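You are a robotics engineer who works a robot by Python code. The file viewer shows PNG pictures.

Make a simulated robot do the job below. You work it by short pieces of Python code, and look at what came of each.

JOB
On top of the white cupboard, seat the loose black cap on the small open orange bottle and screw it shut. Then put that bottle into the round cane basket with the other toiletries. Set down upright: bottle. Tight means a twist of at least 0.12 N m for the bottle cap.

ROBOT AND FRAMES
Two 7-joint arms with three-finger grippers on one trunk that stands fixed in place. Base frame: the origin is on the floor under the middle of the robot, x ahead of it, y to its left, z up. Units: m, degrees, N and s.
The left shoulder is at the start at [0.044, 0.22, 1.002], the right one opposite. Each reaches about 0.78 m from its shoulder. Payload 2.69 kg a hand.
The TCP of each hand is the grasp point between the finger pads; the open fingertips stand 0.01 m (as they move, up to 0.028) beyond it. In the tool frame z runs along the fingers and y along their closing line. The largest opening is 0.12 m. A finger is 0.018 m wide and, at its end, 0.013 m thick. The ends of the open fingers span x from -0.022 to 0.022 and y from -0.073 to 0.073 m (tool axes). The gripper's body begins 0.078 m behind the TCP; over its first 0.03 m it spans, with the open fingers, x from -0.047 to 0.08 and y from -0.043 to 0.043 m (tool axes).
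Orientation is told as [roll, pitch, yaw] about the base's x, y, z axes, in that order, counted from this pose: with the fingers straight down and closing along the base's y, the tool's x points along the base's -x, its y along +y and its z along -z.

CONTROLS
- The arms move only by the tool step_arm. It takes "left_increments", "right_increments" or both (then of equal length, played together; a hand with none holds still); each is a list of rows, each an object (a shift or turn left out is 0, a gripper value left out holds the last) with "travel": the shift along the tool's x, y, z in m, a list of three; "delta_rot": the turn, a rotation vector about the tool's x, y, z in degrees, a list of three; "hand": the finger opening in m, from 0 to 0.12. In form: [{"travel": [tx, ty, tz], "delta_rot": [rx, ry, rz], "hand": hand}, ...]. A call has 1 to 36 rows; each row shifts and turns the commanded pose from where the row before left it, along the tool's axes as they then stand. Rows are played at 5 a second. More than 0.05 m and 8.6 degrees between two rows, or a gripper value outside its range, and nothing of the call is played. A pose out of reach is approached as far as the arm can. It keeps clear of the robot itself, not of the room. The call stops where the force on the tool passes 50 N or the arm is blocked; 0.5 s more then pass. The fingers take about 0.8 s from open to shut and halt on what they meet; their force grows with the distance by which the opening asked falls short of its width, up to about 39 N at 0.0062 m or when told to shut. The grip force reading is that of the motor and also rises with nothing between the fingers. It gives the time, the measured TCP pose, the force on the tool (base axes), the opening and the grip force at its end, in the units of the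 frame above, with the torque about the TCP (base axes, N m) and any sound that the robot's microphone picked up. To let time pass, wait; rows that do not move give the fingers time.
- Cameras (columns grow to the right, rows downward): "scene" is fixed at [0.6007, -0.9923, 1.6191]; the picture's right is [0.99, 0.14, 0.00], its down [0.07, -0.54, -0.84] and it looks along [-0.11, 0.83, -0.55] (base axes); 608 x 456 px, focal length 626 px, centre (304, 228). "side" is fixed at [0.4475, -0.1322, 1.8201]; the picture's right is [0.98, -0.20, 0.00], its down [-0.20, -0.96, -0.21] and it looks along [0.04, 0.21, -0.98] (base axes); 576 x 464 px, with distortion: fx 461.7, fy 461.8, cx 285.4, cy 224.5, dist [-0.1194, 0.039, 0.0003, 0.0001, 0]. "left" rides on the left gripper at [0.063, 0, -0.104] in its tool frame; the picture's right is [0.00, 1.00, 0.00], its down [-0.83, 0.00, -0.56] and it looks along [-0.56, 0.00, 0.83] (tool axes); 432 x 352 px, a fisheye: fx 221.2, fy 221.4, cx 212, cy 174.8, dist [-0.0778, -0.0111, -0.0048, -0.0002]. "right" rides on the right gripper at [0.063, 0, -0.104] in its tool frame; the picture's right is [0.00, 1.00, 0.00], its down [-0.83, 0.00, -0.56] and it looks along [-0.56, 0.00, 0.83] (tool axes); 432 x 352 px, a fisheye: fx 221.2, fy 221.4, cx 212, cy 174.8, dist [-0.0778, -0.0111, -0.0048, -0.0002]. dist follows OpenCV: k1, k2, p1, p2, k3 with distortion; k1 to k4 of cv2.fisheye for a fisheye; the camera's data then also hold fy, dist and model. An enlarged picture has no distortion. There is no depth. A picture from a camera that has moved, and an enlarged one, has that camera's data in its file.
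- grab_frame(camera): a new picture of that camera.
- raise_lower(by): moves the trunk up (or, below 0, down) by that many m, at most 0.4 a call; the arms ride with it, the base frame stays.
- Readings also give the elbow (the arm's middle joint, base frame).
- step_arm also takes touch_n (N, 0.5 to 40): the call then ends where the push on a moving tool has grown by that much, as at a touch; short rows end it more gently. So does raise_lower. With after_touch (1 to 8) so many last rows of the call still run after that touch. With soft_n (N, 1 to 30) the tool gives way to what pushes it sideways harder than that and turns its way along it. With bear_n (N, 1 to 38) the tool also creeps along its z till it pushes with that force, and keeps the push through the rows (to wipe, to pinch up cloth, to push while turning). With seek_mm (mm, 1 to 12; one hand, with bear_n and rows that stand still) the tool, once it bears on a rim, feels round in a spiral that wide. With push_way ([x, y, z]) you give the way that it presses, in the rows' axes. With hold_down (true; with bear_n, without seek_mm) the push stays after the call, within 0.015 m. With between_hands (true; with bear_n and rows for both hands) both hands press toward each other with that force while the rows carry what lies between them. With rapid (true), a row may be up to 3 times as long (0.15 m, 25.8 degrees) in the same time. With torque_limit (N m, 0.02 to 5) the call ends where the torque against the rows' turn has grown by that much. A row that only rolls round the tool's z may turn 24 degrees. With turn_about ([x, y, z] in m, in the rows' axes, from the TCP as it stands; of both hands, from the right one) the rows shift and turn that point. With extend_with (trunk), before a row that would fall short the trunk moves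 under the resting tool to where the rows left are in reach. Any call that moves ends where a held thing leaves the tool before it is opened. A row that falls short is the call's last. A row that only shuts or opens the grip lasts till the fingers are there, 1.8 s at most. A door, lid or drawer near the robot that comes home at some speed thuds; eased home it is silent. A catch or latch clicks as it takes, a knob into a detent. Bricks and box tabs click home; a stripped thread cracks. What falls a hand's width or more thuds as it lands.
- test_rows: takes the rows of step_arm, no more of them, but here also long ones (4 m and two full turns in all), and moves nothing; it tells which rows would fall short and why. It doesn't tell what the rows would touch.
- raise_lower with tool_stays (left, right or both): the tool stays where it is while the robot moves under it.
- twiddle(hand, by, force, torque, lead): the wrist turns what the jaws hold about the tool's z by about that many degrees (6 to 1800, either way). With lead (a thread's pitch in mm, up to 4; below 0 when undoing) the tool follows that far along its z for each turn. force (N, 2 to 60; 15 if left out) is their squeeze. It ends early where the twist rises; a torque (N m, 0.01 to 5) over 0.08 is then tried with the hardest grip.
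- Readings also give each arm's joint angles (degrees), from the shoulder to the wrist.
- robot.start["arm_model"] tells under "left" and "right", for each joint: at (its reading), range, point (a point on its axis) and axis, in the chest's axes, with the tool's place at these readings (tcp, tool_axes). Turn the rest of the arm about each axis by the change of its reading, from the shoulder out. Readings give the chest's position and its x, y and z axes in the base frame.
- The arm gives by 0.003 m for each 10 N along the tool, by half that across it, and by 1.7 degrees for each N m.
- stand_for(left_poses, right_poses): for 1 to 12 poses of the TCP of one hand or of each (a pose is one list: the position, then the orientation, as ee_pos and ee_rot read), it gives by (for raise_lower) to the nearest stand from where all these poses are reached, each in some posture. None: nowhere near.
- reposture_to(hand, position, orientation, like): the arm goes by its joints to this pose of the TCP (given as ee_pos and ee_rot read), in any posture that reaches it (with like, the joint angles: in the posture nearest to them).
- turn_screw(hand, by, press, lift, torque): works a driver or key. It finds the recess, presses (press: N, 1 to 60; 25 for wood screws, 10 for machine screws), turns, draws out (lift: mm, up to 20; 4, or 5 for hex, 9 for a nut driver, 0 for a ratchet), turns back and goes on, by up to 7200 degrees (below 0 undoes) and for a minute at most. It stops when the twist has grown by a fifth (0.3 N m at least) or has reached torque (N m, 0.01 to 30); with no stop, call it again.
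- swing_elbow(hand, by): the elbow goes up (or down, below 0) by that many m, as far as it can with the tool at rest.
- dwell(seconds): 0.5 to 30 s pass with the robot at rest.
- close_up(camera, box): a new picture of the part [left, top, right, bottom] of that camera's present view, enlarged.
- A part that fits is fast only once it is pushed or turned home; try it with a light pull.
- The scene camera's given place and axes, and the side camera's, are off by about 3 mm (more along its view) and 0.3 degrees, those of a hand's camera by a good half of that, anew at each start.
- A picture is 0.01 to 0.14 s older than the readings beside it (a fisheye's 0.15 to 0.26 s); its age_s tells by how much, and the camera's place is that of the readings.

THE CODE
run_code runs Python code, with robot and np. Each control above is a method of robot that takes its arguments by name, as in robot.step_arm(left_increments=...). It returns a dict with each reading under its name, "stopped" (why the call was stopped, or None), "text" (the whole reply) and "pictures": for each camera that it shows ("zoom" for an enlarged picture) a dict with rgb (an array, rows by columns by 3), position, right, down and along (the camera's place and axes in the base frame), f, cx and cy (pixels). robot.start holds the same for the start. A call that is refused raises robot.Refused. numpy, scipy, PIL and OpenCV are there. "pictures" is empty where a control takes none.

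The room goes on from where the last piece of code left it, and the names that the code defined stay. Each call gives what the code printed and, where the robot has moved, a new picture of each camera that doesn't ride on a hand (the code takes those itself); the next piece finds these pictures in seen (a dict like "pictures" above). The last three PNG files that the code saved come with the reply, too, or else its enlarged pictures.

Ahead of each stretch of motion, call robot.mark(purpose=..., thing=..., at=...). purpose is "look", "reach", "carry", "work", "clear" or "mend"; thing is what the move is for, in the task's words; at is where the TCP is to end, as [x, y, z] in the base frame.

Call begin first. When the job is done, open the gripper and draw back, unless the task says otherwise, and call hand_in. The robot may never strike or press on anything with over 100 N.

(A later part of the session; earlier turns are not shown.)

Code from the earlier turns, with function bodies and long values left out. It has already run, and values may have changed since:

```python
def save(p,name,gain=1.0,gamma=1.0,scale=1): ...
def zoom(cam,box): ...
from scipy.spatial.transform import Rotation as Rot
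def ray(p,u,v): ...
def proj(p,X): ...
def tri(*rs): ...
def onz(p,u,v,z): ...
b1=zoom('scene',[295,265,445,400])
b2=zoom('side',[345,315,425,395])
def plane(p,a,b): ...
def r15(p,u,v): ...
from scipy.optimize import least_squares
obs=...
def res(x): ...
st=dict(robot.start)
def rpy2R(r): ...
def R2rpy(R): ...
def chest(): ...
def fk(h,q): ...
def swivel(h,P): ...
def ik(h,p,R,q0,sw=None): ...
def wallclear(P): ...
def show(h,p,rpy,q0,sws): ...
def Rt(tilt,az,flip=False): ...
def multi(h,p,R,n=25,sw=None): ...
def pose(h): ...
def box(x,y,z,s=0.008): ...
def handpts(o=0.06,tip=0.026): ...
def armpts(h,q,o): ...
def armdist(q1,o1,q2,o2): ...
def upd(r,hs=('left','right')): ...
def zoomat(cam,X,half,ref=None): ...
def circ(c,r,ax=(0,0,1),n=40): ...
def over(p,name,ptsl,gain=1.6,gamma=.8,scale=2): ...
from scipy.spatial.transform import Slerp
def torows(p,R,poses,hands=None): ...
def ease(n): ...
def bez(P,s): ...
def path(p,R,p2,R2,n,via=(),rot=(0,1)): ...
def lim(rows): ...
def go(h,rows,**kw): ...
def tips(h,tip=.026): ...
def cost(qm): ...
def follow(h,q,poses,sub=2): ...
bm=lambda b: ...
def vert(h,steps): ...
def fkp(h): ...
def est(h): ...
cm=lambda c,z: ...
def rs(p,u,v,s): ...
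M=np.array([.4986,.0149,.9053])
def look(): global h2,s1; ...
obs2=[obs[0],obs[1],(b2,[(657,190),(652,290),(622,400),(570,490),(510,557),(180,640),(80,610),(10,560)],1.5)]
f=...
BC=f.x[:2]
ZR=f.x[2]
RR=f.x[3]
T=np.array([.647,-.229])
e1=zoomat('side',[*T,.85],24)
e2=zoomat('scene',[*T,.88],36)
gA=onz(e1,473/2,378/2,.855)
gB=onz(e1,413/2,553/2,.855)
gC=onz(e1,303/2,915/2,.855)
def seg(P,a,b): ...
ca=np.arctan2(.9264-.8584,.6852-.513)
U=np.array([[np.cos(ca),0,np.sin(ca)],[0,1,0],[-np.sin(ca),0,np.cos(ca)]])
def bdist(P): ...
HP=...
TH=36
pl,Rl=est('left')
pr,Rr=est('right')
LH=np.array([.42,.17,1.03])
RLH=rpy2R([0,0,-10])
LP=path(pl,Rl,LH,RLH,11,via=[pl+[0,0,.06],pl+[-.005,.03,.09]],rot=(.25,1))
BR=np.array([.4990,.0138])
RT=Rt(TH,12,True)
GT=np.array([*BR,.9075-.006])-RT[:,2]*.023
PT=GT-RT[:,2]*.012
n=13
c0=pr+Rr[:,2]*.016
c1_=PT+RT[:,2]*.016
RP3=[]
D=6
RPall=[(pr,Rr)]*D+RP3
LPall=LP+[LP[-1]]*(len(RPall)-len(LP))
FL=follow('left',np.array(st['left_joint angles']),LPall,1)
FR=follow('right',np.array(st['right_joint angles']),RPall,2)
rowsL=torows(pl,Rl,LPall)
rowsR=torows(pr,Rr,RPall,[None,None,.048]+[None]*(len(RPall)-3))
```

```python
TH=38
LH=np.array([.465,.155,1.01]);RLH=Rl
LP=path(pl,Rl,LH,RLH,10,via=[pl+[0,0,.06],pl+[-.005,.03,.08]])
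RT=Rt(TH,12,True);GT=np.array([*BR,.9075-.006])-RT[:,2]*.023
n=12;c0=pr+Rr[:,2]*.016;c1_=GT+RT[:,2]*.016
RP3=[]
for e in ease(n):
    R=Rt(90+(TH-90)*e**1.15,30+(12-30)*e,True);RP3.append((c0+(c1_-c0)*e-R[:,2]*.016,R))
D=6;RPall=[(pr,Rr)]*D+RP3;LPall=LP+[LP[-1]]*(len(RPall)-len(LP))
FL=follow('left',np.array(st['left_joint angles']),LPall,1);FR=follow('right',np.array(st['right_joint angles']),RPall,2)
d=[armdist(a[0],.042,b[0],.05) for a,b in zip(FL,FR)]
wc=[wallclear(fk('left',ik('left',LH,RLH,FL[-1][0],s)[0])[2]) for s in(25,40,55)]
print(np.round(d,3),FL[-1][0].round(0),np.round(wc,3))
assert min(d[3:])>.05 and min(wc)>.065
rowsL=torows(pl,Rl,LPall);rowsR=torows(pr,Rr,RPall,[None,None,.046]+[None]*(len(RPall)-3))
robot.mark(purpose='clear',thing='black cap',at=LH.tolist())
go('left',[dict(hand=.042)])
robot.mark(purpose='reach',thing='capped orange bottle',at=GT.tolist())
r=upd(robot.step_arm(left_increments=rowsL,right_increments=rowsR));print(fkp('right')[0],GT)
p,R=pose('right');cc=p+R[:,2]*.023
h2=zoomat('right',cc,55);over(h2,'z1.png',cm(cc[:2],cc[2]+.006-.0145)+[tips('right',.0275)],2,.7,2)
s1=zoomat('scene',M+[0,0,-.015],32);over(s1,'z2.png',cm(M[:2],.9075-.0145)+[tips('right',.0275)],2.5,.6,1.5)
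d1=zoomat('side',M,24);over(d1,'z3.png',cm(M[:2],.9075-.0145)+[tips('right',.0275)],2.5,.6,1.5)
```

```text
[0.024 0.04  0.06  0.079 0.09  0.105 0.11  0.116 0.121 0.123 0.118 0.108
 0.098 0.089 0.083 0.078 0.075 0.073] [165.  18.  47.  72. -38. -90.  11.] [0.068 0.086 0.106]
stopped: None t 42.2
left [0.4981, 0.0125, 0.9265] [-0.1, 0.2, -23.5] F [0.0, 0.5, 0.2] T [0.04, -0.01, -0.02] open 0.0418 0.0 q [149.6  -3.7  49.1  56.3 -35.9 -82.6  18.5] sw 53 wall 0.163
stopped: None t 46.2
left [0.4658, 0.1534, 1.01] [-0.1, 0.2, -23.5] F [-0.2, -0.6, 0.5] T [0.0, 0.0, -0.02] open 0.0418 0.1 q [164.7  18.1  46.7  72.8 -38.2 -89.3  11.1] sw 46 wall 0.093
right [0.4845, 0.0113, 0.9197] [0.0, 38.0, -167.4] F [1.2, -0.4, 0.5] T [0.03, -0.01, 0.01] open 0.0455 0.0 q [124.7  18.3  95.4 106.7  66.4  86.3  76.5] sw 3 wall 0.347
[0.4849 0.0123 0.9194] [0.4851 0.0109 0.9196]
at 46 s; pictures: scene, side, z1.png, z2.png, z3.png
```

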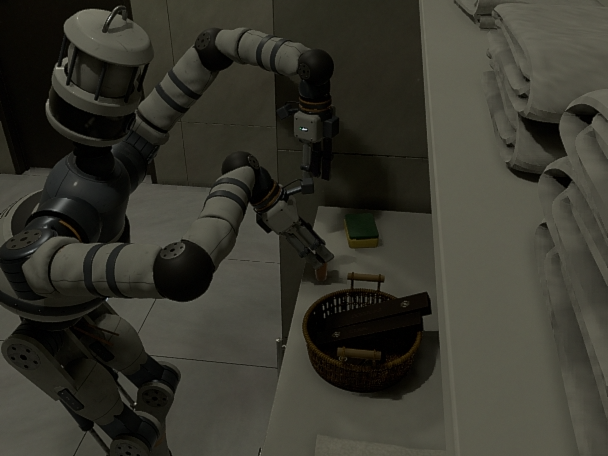

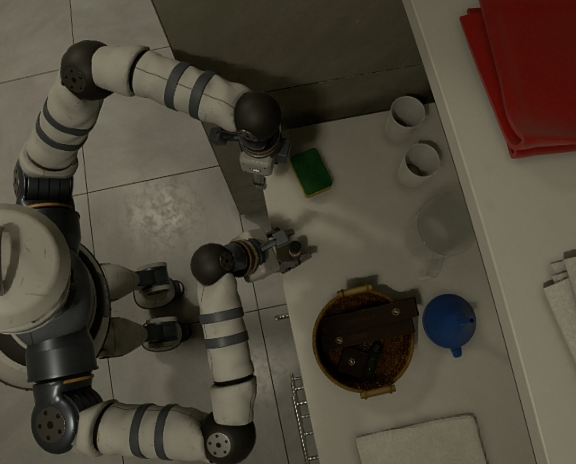

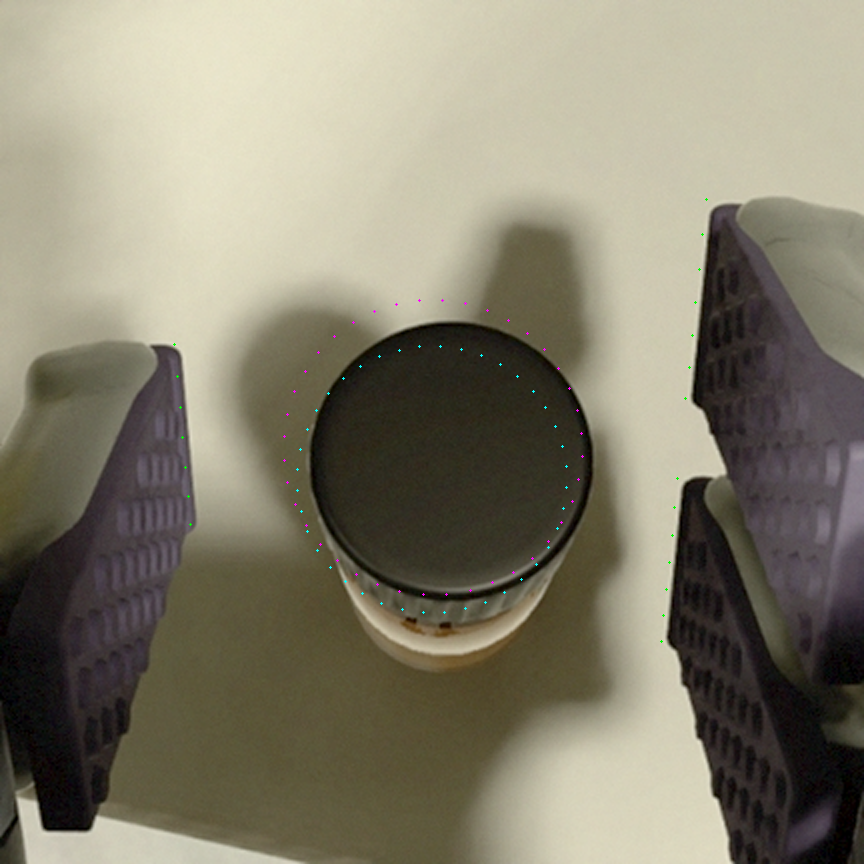

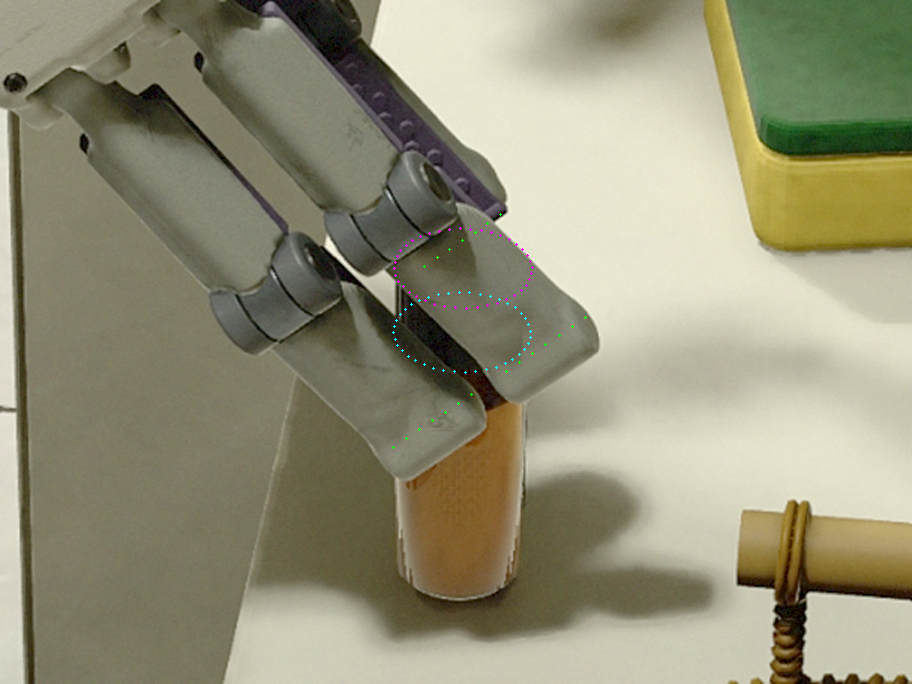

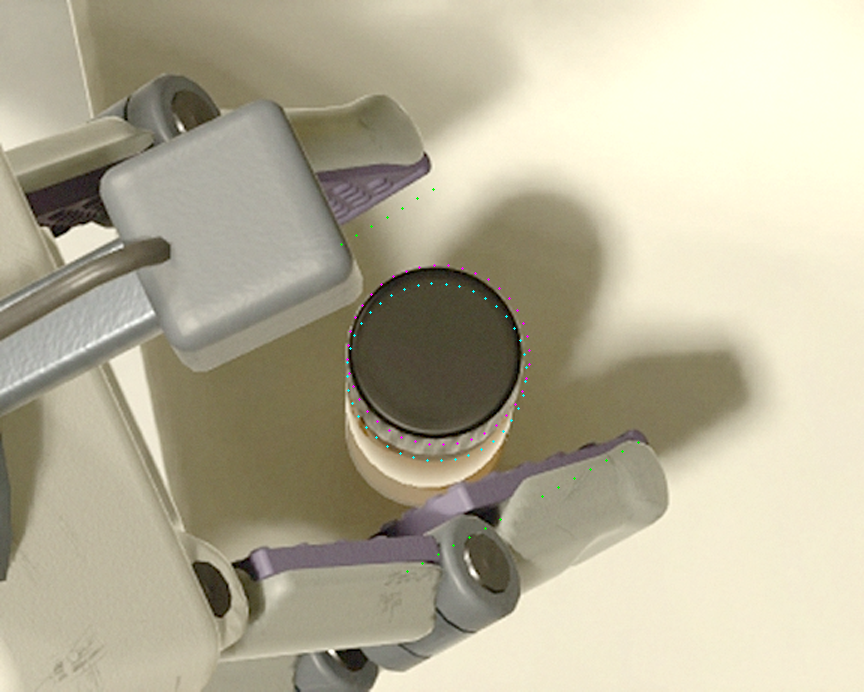

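```python
CT=onz(d1,435/1.5,352/1.5,.9075);print('cap top',CT)
r=go('right',[dict(travel=[-.0005,.001,-.0003],hand=.037),dict(hand=.030),dict(hand=.019),dict()])
assert .021<st['right_opening']<.026
pT,RT_=est('right')
hA=zoom('right',[150,90,275,215]);dA=zoomat('side',M,24);sA=zoomat('scene',M+[0,0,-.025],32)
over(hA,'z1.png',[],2,.7,2);over(sA,'z2.png',cm(CT[:2],.9075-.0145)+[circ([*CT[:2],.839],.012)],2.5,.6,1.5);over(dA,'z3.png',cm(CT[:2],.9075-.0145),2.5,.6,1.5)
T=np.array([.642,-.2365]);RP_=Rt(TH,-42,True)
base_in_R=RT.T@(np.array([*CT[:2],.8385])-pT);print(base_in_R)
b0=pT+RT@base_in_R;b1_=np.array([*T,.884])
BP=path(b0,RT,b1_,RP_,22,via=[b0+[0,0,.16],b0+[.0,-.01,.16],b1_+[0,0,.10],b1_+[0,0,.09]],rot=(.15,.85))
RP4=[(b-R@base_in_R,R) for b,R in BP]
BPT=np.vstack([circ([0,0,z],.0125,n=16) for z in np.linspace(0,.069,8)])
FR=follow('right',np.array(st['right_joint angles']),RP4,1)
for (q,e),(p,R),(b,_) in zip(FR,RP4,BP):
    print(b.round(3),q.round(0),round(e,1),min(bdist(b+BPT)).round(3),min(bdist(p+HP@R.T)).round(3),armdist(np.array(st['left_joint angles']),.042,q,.025).round(3))
rowsR=torows(pT,RT,RP4);print(lim(rowsR),robot.test_rows(right_increments=rowsR+[dict(travel=(RP_.T@[0,0,-.045]).tolist())])['text'])
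```

```text
cap top [0.4982 0.0154 0.9075]
stopped: None t 48.0
right [0.4859, 0.0094, 0.9204] [0.0, 38.1, -167.4] F [-0.6, 0.0, 0.5] T [-0.02, -0.07, -0.04] open 0.0243 22.9 q [124.6  18.7  95.4 107.   66.3  86.2  76.4] sw 3 wall 0.349
[-0.0392 -0.0026  0.0722]
[0.498 0.015 0.847] [126.  18.  96. 106.  67.  87.  76.] 0.0 0.108 0.085 0.073
[0.498 0.015 0.86 ] [127.  18.  97. 105.  69.  88.  75.] 0.0 0.107 0.084 0.073
[0.498 0.015 0.875] [128.  18.  98. 104.  71.  89.  74.] 0.0 0.106 0.085 0.072
[0.499 0.014 0.893] [130.  18. 100. 102.  73.  90.  72.] 0.0 0.105 0.088 0.07
[0.5   0.011 0.912] [132.  17. 101. 100.  74.  91.  71.] 0.0 0.102 0.092 0.064
[0.503 0.005 0.933] [134.  16. 102.  96.  76.  94.  72.] 0.0 0.095 0.096 0.064
[ 0.51  -0.007  0.953] [137.  15. 102.  92.  77.  97.  73.] 0.0 0.084 0.098 0.072
[ 0.52  -0.025  0.967] [138.  15. 102.  89.  77.  99.  73.] 0.0 0.069 0.096 0.086
[ 0.532 -0.046  0.975] [139.  16. 101.  86.  77. 100.  72.] 0.0 0.054 0.093 0.102
[ 0.545 -0.069  0.98 ] [139.  17. 100.  83.  76. 101.  72.] 0.0 0.043 0.091 0.117
[ 0.558 -0.093  0.982] [140.  17.  99.  79.  75. 102.  72.] 0.0 0.042 0.089 0.128
[ 0.572 -0.116  0.981] [140.  18.  98.  76.  73. 102.  72.] 0.0 0.042 0.093 0.141
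[ 0.585 -0.139  0.98 ] [139.  18.  96.  72.  72. 102.  72.] 0.0 0.049 0.095 0.151
[ 0.598 -0.162  0.976] [139.  17.  95.  68.  70. 102.  72.] 0.0 0.061 0.098 0.156
[ 0.61  -0.183  0.971] [138.  17.  93.  63.  69. 102.  72.] 0.0 0.054 0.103 0.162
[ 0.622 -0.202  0.963] [137.  16.  92.  58.  68. 101.  72.] 0.0 0.05 0.092 0.17
[ 0.631 -0.218  0.952] [136.  15.  91.  54.  66. 100.  72.] 0.0 0.042 0.077 0.179
[ 0.638 -0.23   0.937] [135.  16.  90.  54.  65.  98.  73.] 0.0 0.032 0.059 0.188
[ 0.641 -0.235  0.92 ] [133.  18.  90.  56.  65.  97.  74.] 0.0 0.02 0.044 0.191
[ 0.642 -0.236  0.905] [131.  19.  89.  58.  64.  96.  76.] 0.0 0.012 0.033 0.19
[ 0.642 -0.236  0.893] [130.  20.  89.  60.  64.  96.  77.] 0.0 0.011 0.025 0.19
[ 0.642 -0.236  0.884] [129.  20.  89.  61.  64.  95.  78.] 0.0 0.011 0.02 0.189
(np.float64(0.0261), np.float64(4.64)) every row is in reach
at 48 s; pictures: scene, side, z1.png, z2.png, z3.png
```

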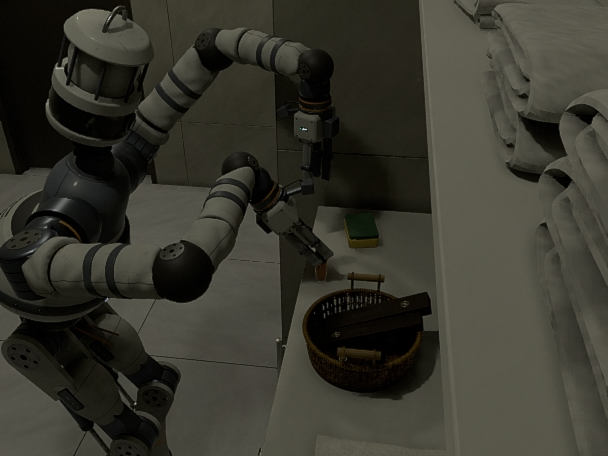

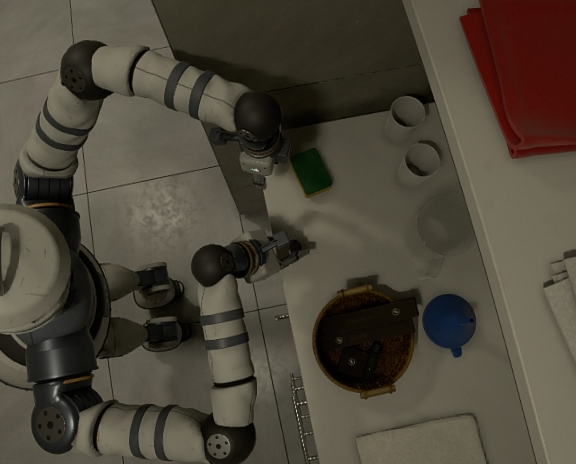

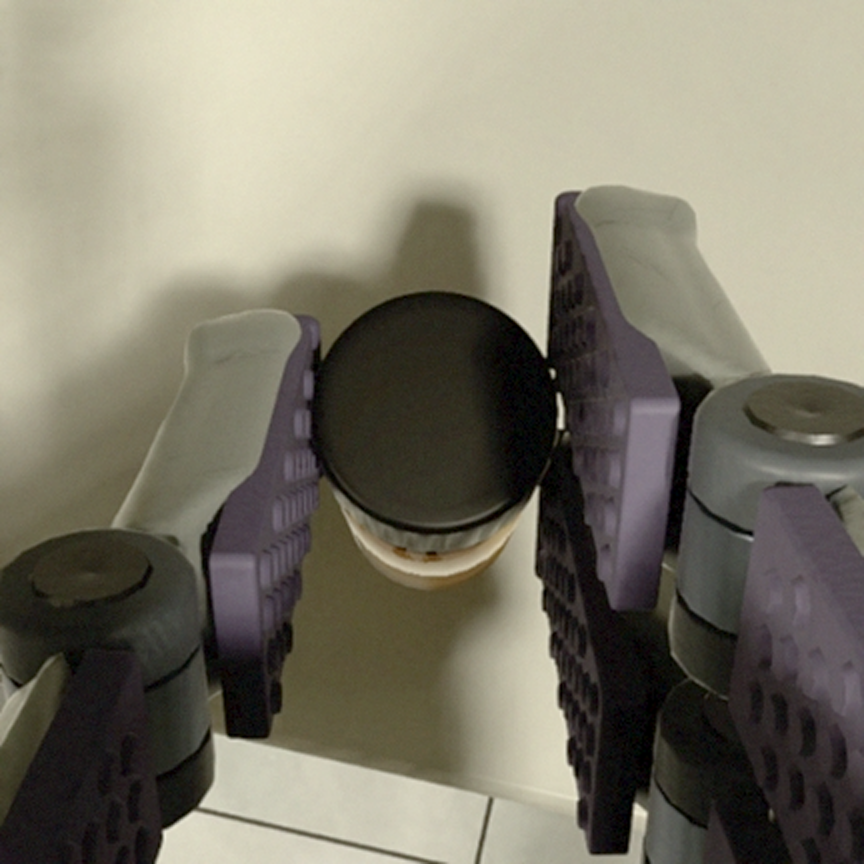

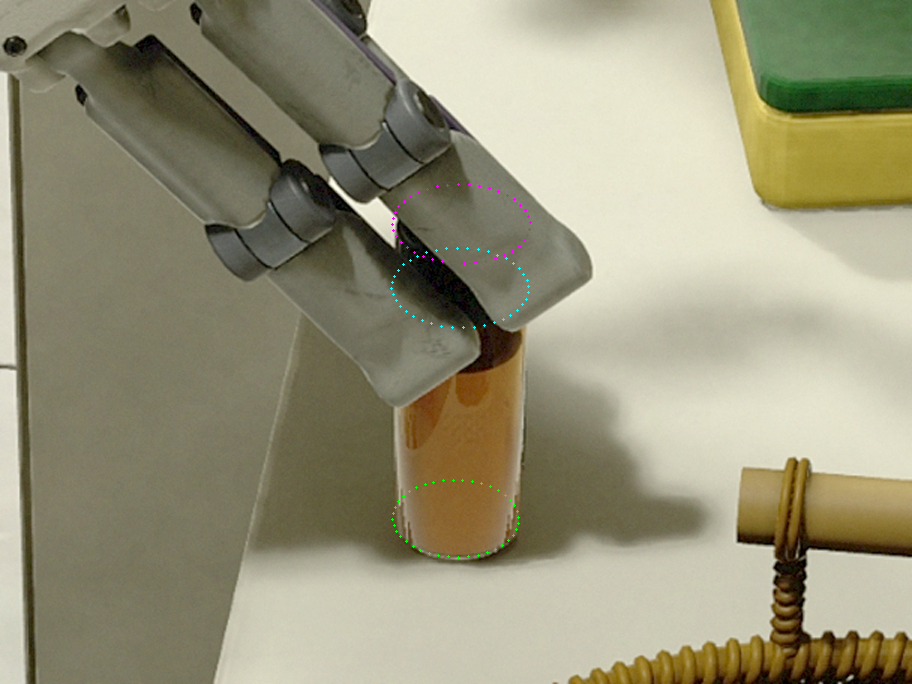

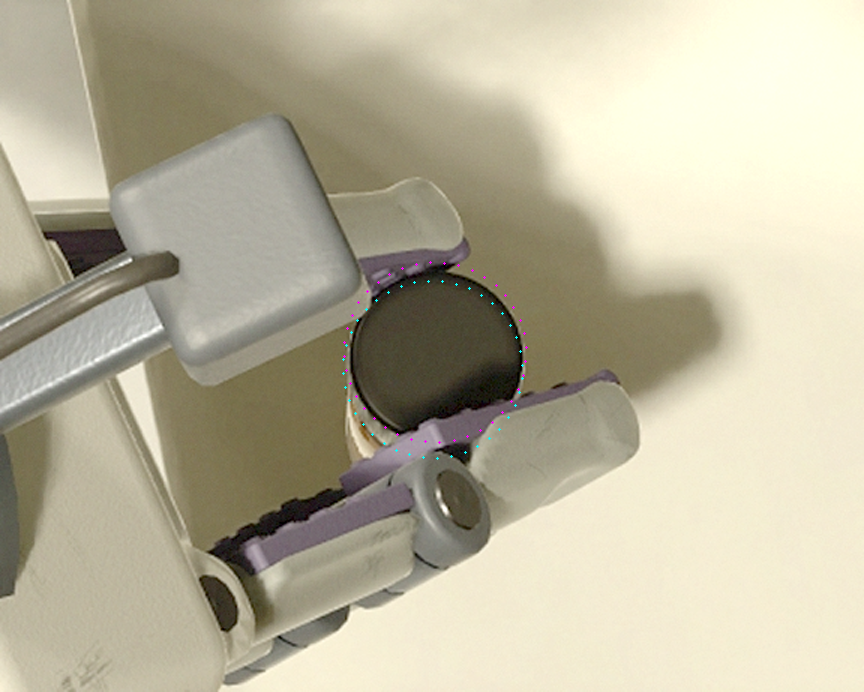

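```python
base_in_R=np.array([-.0388,.0002,.0726]);b0=pT+RT@base_in_R;bias=np.array([CT[0]+.0002,CT[1]-.0005,.8385])-b0;print('bias',bias)
b1_=np.array([*T,.882])-bias
BP=path(b0,RT,b1_,RP_,22,via=[b0+[0,0,.145],b0+[.0,-.01,.145],b1_+[0,0,.09],b1_+[0,0,.085]],rot=(.15,.85))
RP4=[(b-R@base_in_R,R) for b,R in BP];print([min(bdist(b+bias+BPT)).round(3).item() for b,_ in BP])
robot.mark(purpose='carry',thing='capped orange bottle into the cane basket',at=(RP4[-1][0]-[0,0,.04]).tolist())
r=go('right',torows(pT,RT,RP4))
p,R=est('right');b=p+R@base_in_R+bias;print(b)
hB=zoom('right',[150,90,275,215]);over(hB,'z1.png',[],3,.6,2)
sB=zoomat('scene',b+[0,0,.03],42);over(sB,'z2.png',cm(T,.882+.069-.0145)+[circ([*T,.883],.012)],3,.6,1.5)
dB=zoomat('side',b+[0,0,.03],30);over(dB,'z3.png',cm(T,.882+.069-.0145)+[circ([*T,.843],.012)],3,.6,1.5)
```

```text
bias [-0.0009  0.0021  0.0001]
[0.108, 0.106, 0.106, 0.104, 0.101, 0.093, 0.078, 0.061, 0.043, 0.03, 0.029, 0.031, 0.04, 0.053, 0.046, 0.043, 0.036, 0.029, 0.018, 0.012, 0.011, 0.011]
stopped: stopped in row 7 (right hand): the held thing left the tool; the commanded pose is now the measured one t 49.9
right [0.4924, -0.0053, 1.0169] [-0.3, 38.2, -173.7] F [0.2, 0.5, -1.1] T [0.01, -0.01, -0.03] open 0.0321 0.0 q [135.   16.5 101.   96.4  76.3  93.7  72.6] sw 4 wall 0.351
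[ 0.5057 -0.0009  0.9352]
at 50 s; pictures: scene, side, z1.png, z2.png, z3.png
```

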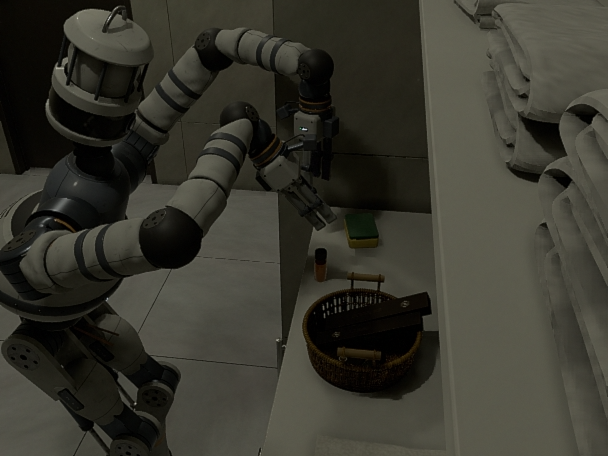

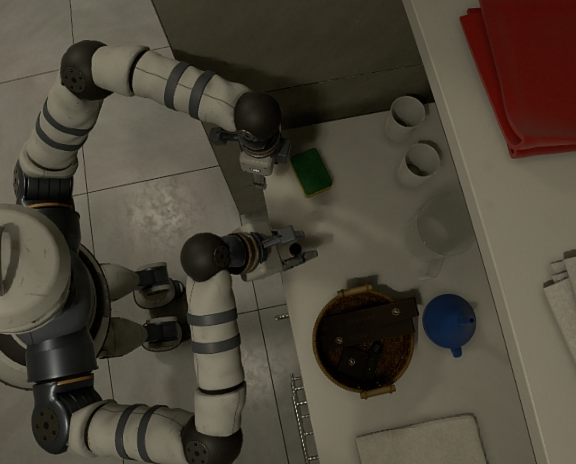

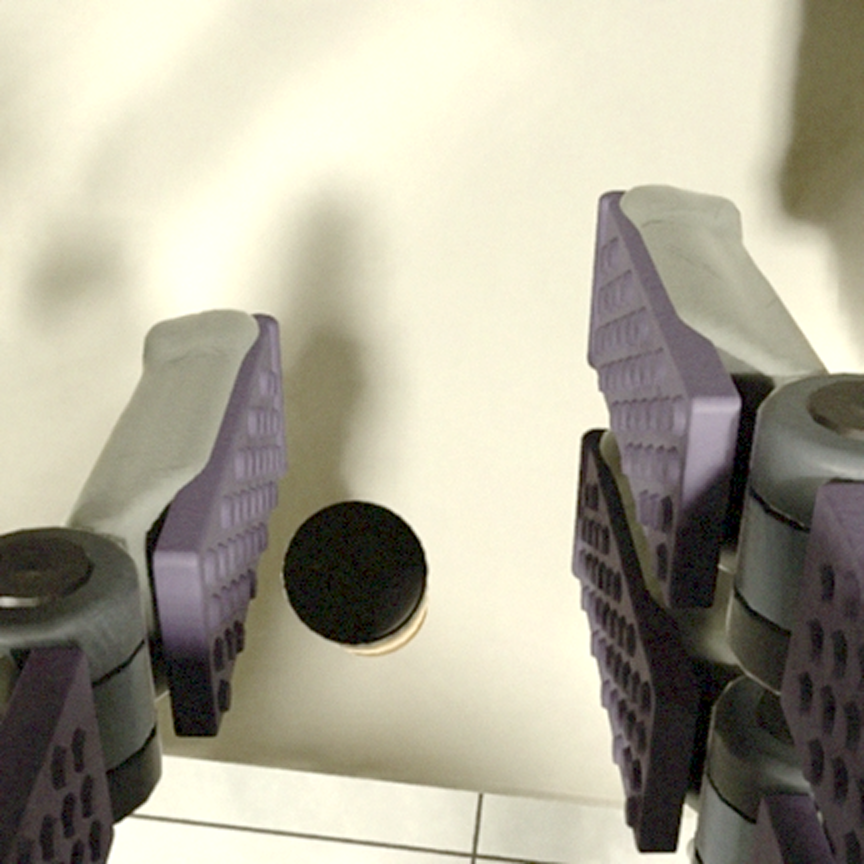

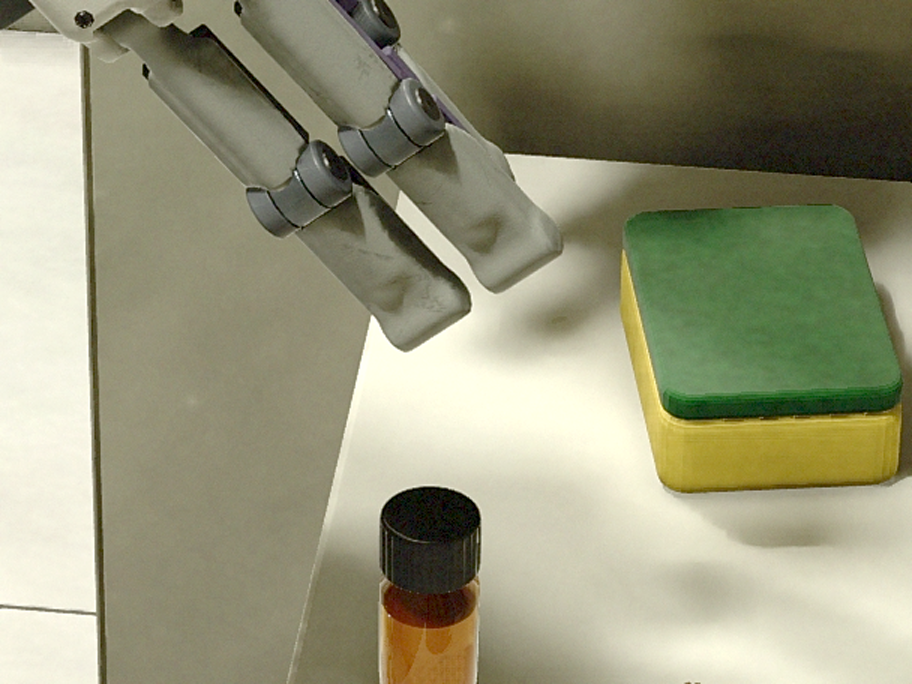

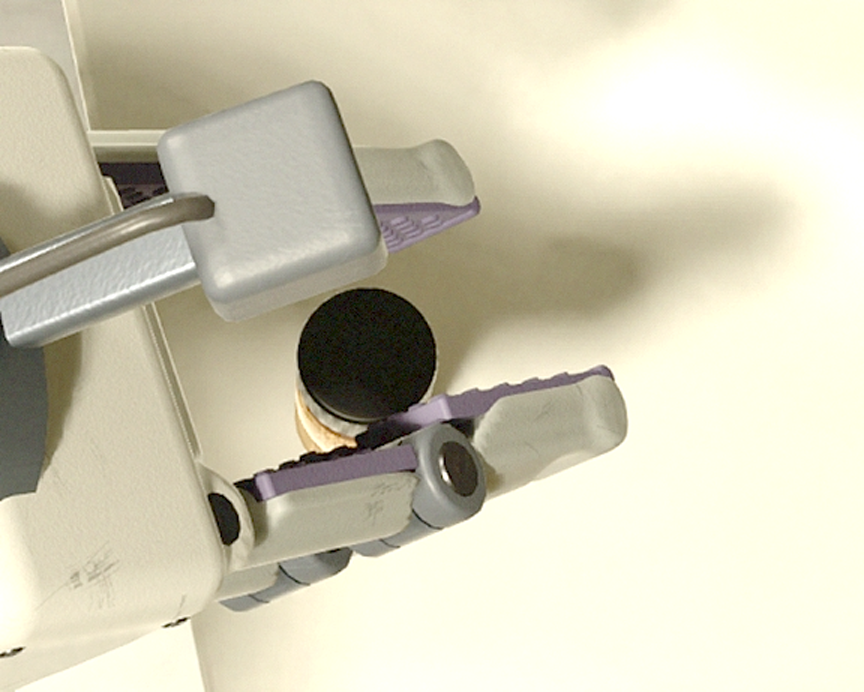

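```python
print(r['text']);print(any('hand' in x for x in torows(pT,RT,RP4)))
sC=zoomat('scene',M+[0,0,-.03],26);over(sC,'z1.png',cm(CT[:2],.9075-.0145)+[circ([*CT[:2],.839],.012)],2.5,.6,1.5)
dC=zoomat('side',M,18);over(dC,'z2.png',cm(CT[:2],.9075-.0145),2.5,.6,1.5)
lC=zoomat('left',M+[0,0,-.03],35);over(lC,'z3.png',cm(CT[:2],.9075-.0145),2.5,.6,2)
```

```text
clock: 49.9
left_ee_pos: [0.4658, 0.1534, 1.01]
left_ee_rot: [-0.1, 0.2, -23.5]
left_ft_force: [0.6, -0.2, -0.6]
left_torque: [0.05, 0.03, 0.02]
left_opening: 0.0418
left_grasp_force: 0.1
left_joint angles: [164.7, 18.1, 46.7, 72.8, -38.2, -89.3, 11.1]
left_elbow: [0.2326, 0.292, 1.2118]
right_ee_pos: [0.4924, -0.0053, 1.0169]
right_ee_rot: [-0.3, 38.2, -173.7]
right_ft_force: [0.2, 0.5, -1.1]
right_torque: [0.01, -0.01, -0.03]
right_opening: 0.0321
right_grasp_force: 0.0
right_joint angles: [135.0, 16.5, 101.0, 96.4, 76.3, 93.7, 72.6]
right_elbow: [0.3088, -0.2772, 1.1131]
right joints allow a turn about the tool's z of: [110.0, -240.0]
trunk travel left (down, up): [-0.37, 0.068]
chest position: [0.0256, 0.0008, 1.0084]
chest axes: [[0.921, 0.0, -0.3897], [0.0, 1.0, 0.0], [0.3897, 0.0, 0.921]]
stopped in row 7 (right hand): the held thing left the tool; the commanded pose is now the measured one
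False
at 50 s; pictures: z1.png, z2.png, z3.png
```

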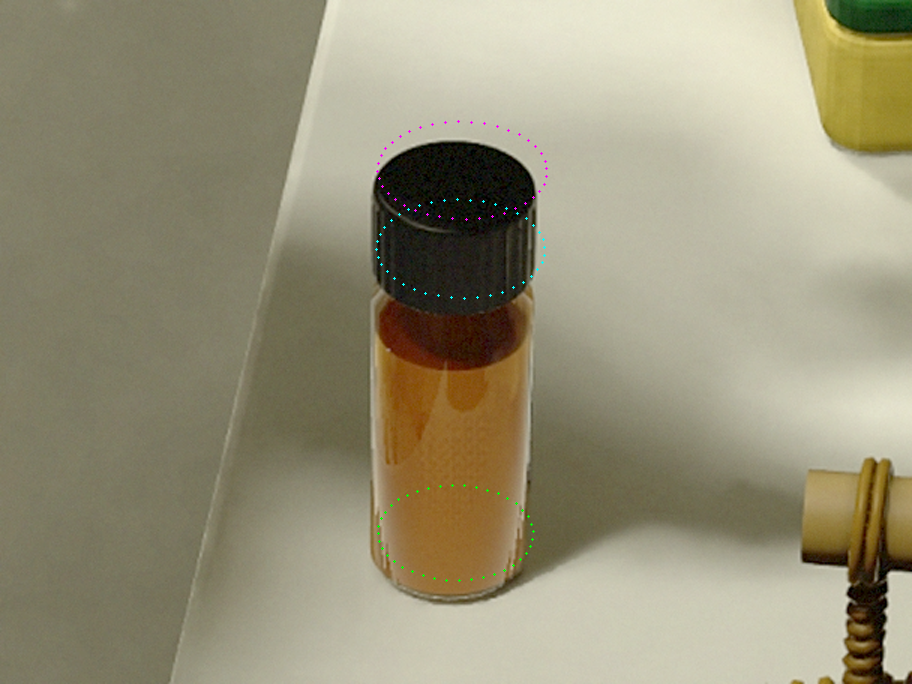

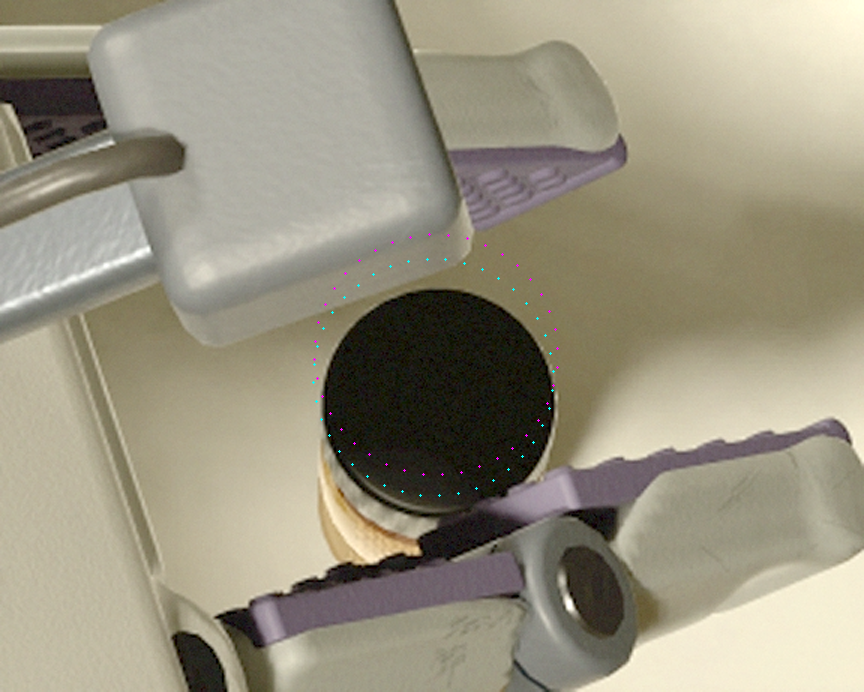

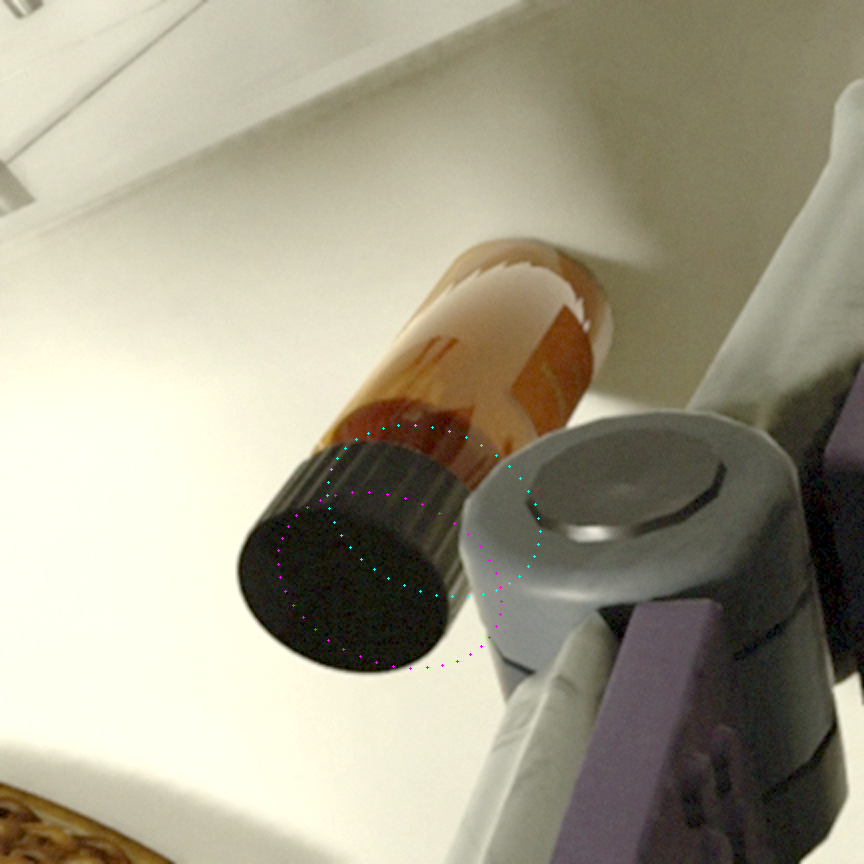

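```python
CT2,e=tri(rs(dC,438,402,1.5),rs(sC,455,186,1.5));print(CT2,e)
p,R=est('right');RT2=Rt(TH,6,True)
GT2=np.array([*CT2[:2],.8385-.0008])-bias-RT2@base_in_R
robot.mark(purpose='mend',thing='capped orange bottle',at=GT2.tolist())
r=go('right',torows(p,R,path(p,R,GT2,RT2,8,via=[GT2+[0,0,.05]]),[.044]+[None]*7));print(fkp('right')[0],GT2)
p,R=pose('right');cc=p+R[:,2]*.023
h2=zoom('right',[150,90,275,215]);over(h2,'z1.png',[],2,.7,2)
s1=zoomat('scene',M+[0,0,-.015],32);over(s1,'z2.png',cm(CT2[:2],.9075-.0145)+[tips('right',.0275)],2.5,.6,1.5)
d1=zoomat('side',M,24);over(d1,'z3.png',cm(CT2[:2],.9075-.0145)+[tips('right',.0275)],2.5,.6,1.5)
```

```text
[0.4975 0.0104 0.9078] [0.0002, 0.0002]
stopped: None t 52.1
right [0.4834, 0.0054, 0.9187] [-0.2, 37.9, -174.1] F [-0.5, 0.2, 0.4] T [-0.01, 0.01, 0.0] open 0.0446 0.1 q [126.8  16.6  93.1 106.   67.1  88.7  83.6] sw 6 wall 0.337
[0.4835 0.0071 0.9183] [0.4844 0.007  0.9187]
at 52 s; pictures: scene, side, z1.png, z2.png, z3.png
```

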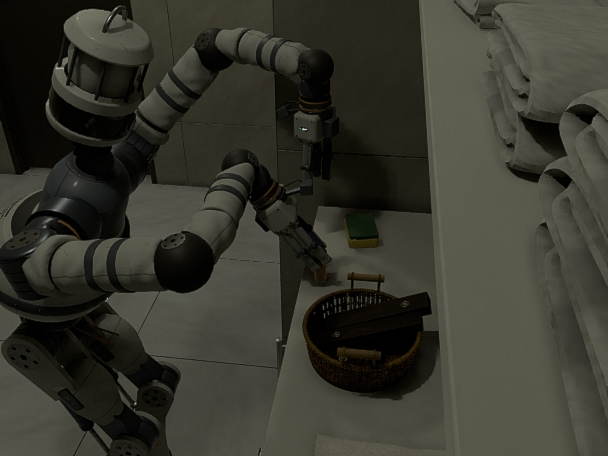

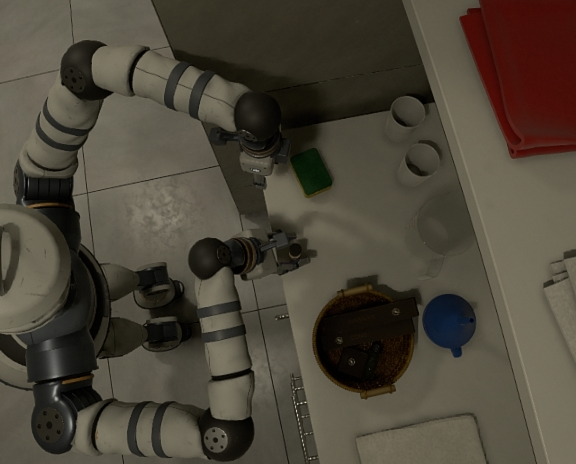

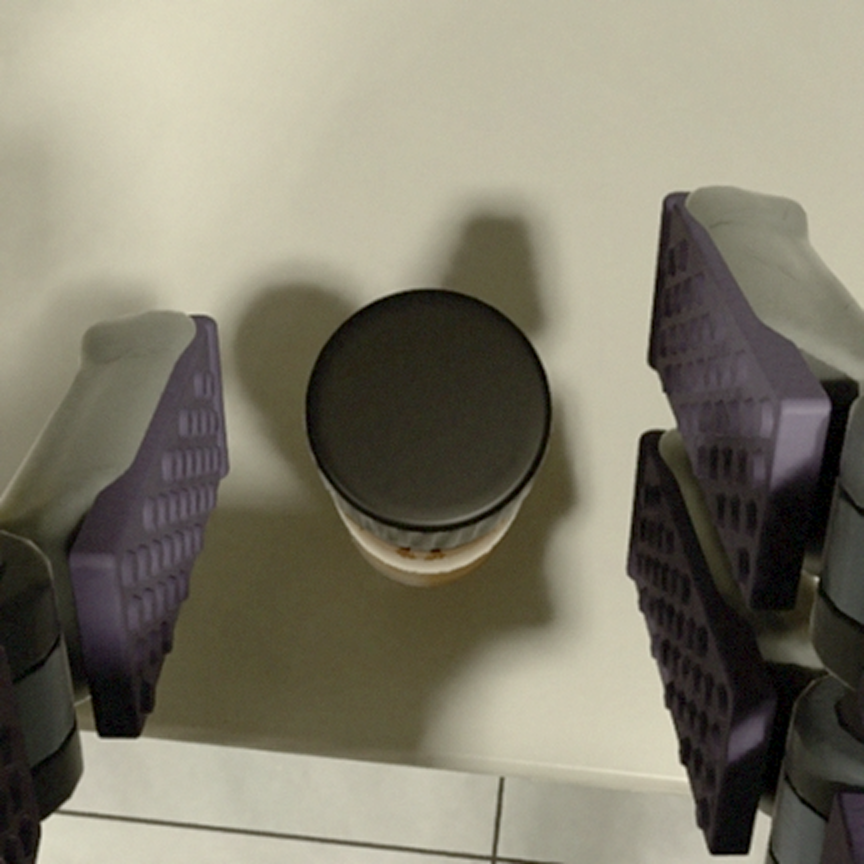

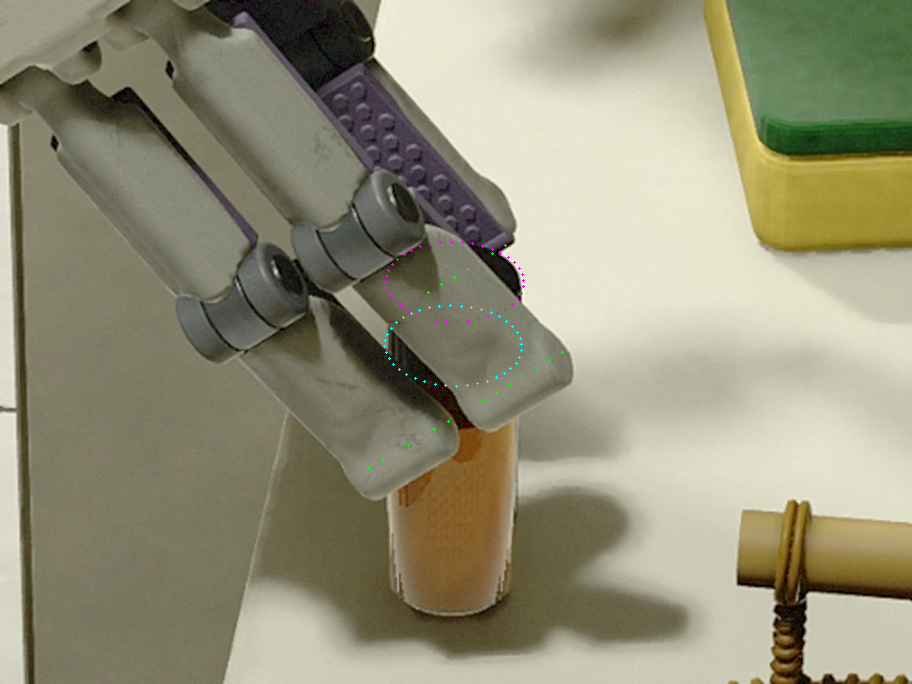

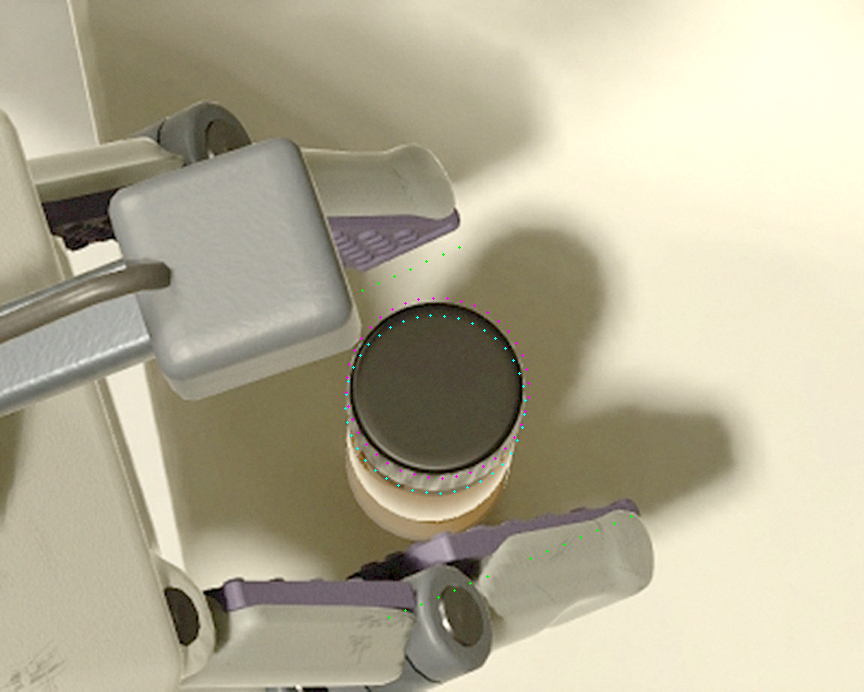

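```python
r=go('right',[dict(travel=[0,-.0005,0],hand=.036),dict(hand=.029),dict(hand=.017),dict()])
assert .021<st['right_opening']<.026
pT,_=est('right');hA=zoom('right',[150,90,275,215])
base_in_R=base_in_R+RT2.T@[0,0,.0008];b0=pT+RT2@base_in_R;bias2=np.array([*CT2[:2],.8385])-b0;print('bias',bias2);bias=(bias+bias2)/2
b1_=np.array([*T,.882])-bias
BP=path(b0,RT2,b1_,RP_,24,via=[b0+[0,0,.14],b0+[.0,-.01,.14],b1_+[0,0,.09],b1_+[0,0,.085]],rot=(.15,.85))
RP4=[(b-R@base_in_R,R) for b,R in BP];cl=[min(bdist(b+bias+BPT)).round(3).item() for b,_ in BP];print(cl);assert min(cl)>.009
robot.mark(purpose='carry',thing='capped orange bottle into the cane basket',at=(RP4[-1][0]-[0,0,.04]).tolist())
r=go('right',torows(pT,RT2,RP4))
p,R=est('right');b=p+R@base_in_R+bias;print(b)
hB=zoom('right',[150,90,275,215]);over(hB,'z1.png',[],3,.6,2)
sB=zoomat('scene',b+[0,0,.03],42);over(sB,'z2.png',cm(T,.882+.069-.0145)+[circ([*T,.883],.012)],3,.6,1.5)
dB=zoomat('side',b+[0,0,.03],30);over(dB,'z3.png',cm(T,.882+.069-.0145)+[circ([*T,.843],.012)],3,.6,1.5)
```

```text
stopped: None t 53.9
right [0.4834, 0.0057, 0.9182] [-0.2, 37.9, -174.1] F [0.9, -1.2, 0.1] T [0.03, -0.03, -0.01] open 0.0246 38.3 q [126.7  16.6  93.  106.   67.   88.7  83.6] sw 6 wall 0.337
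bias [-0.0003  0.0027  0.0012]
[0.104, 0.103, 0.103, 0.101, 0.099, 0.094, 0.083, 0.068, 0.051, 0.035, 0.026, 0.027, 0.028, 0.038, 0.052, 0.047, 0.043, 0.04, 0.032, 0.027, 0.015, 0.011, 0.011, 0.011]
stopped: None t 59.2
right [0.6335, -0.2303, 0.965] [-0.2, 38.1, 137.9] F [1.6, 0.8, -0.1] T [-0.02, -0.01, -0.05] open 0.0246 37.7 q [132.1  19.7  82.9  60.4  68.2  92.1  79.2] sw 9 wall 0.47
[ 0.643  -0.2376  0.884 ]
at 59 s; pictures: scene, side, z1.png, z2.png, z3.png
```

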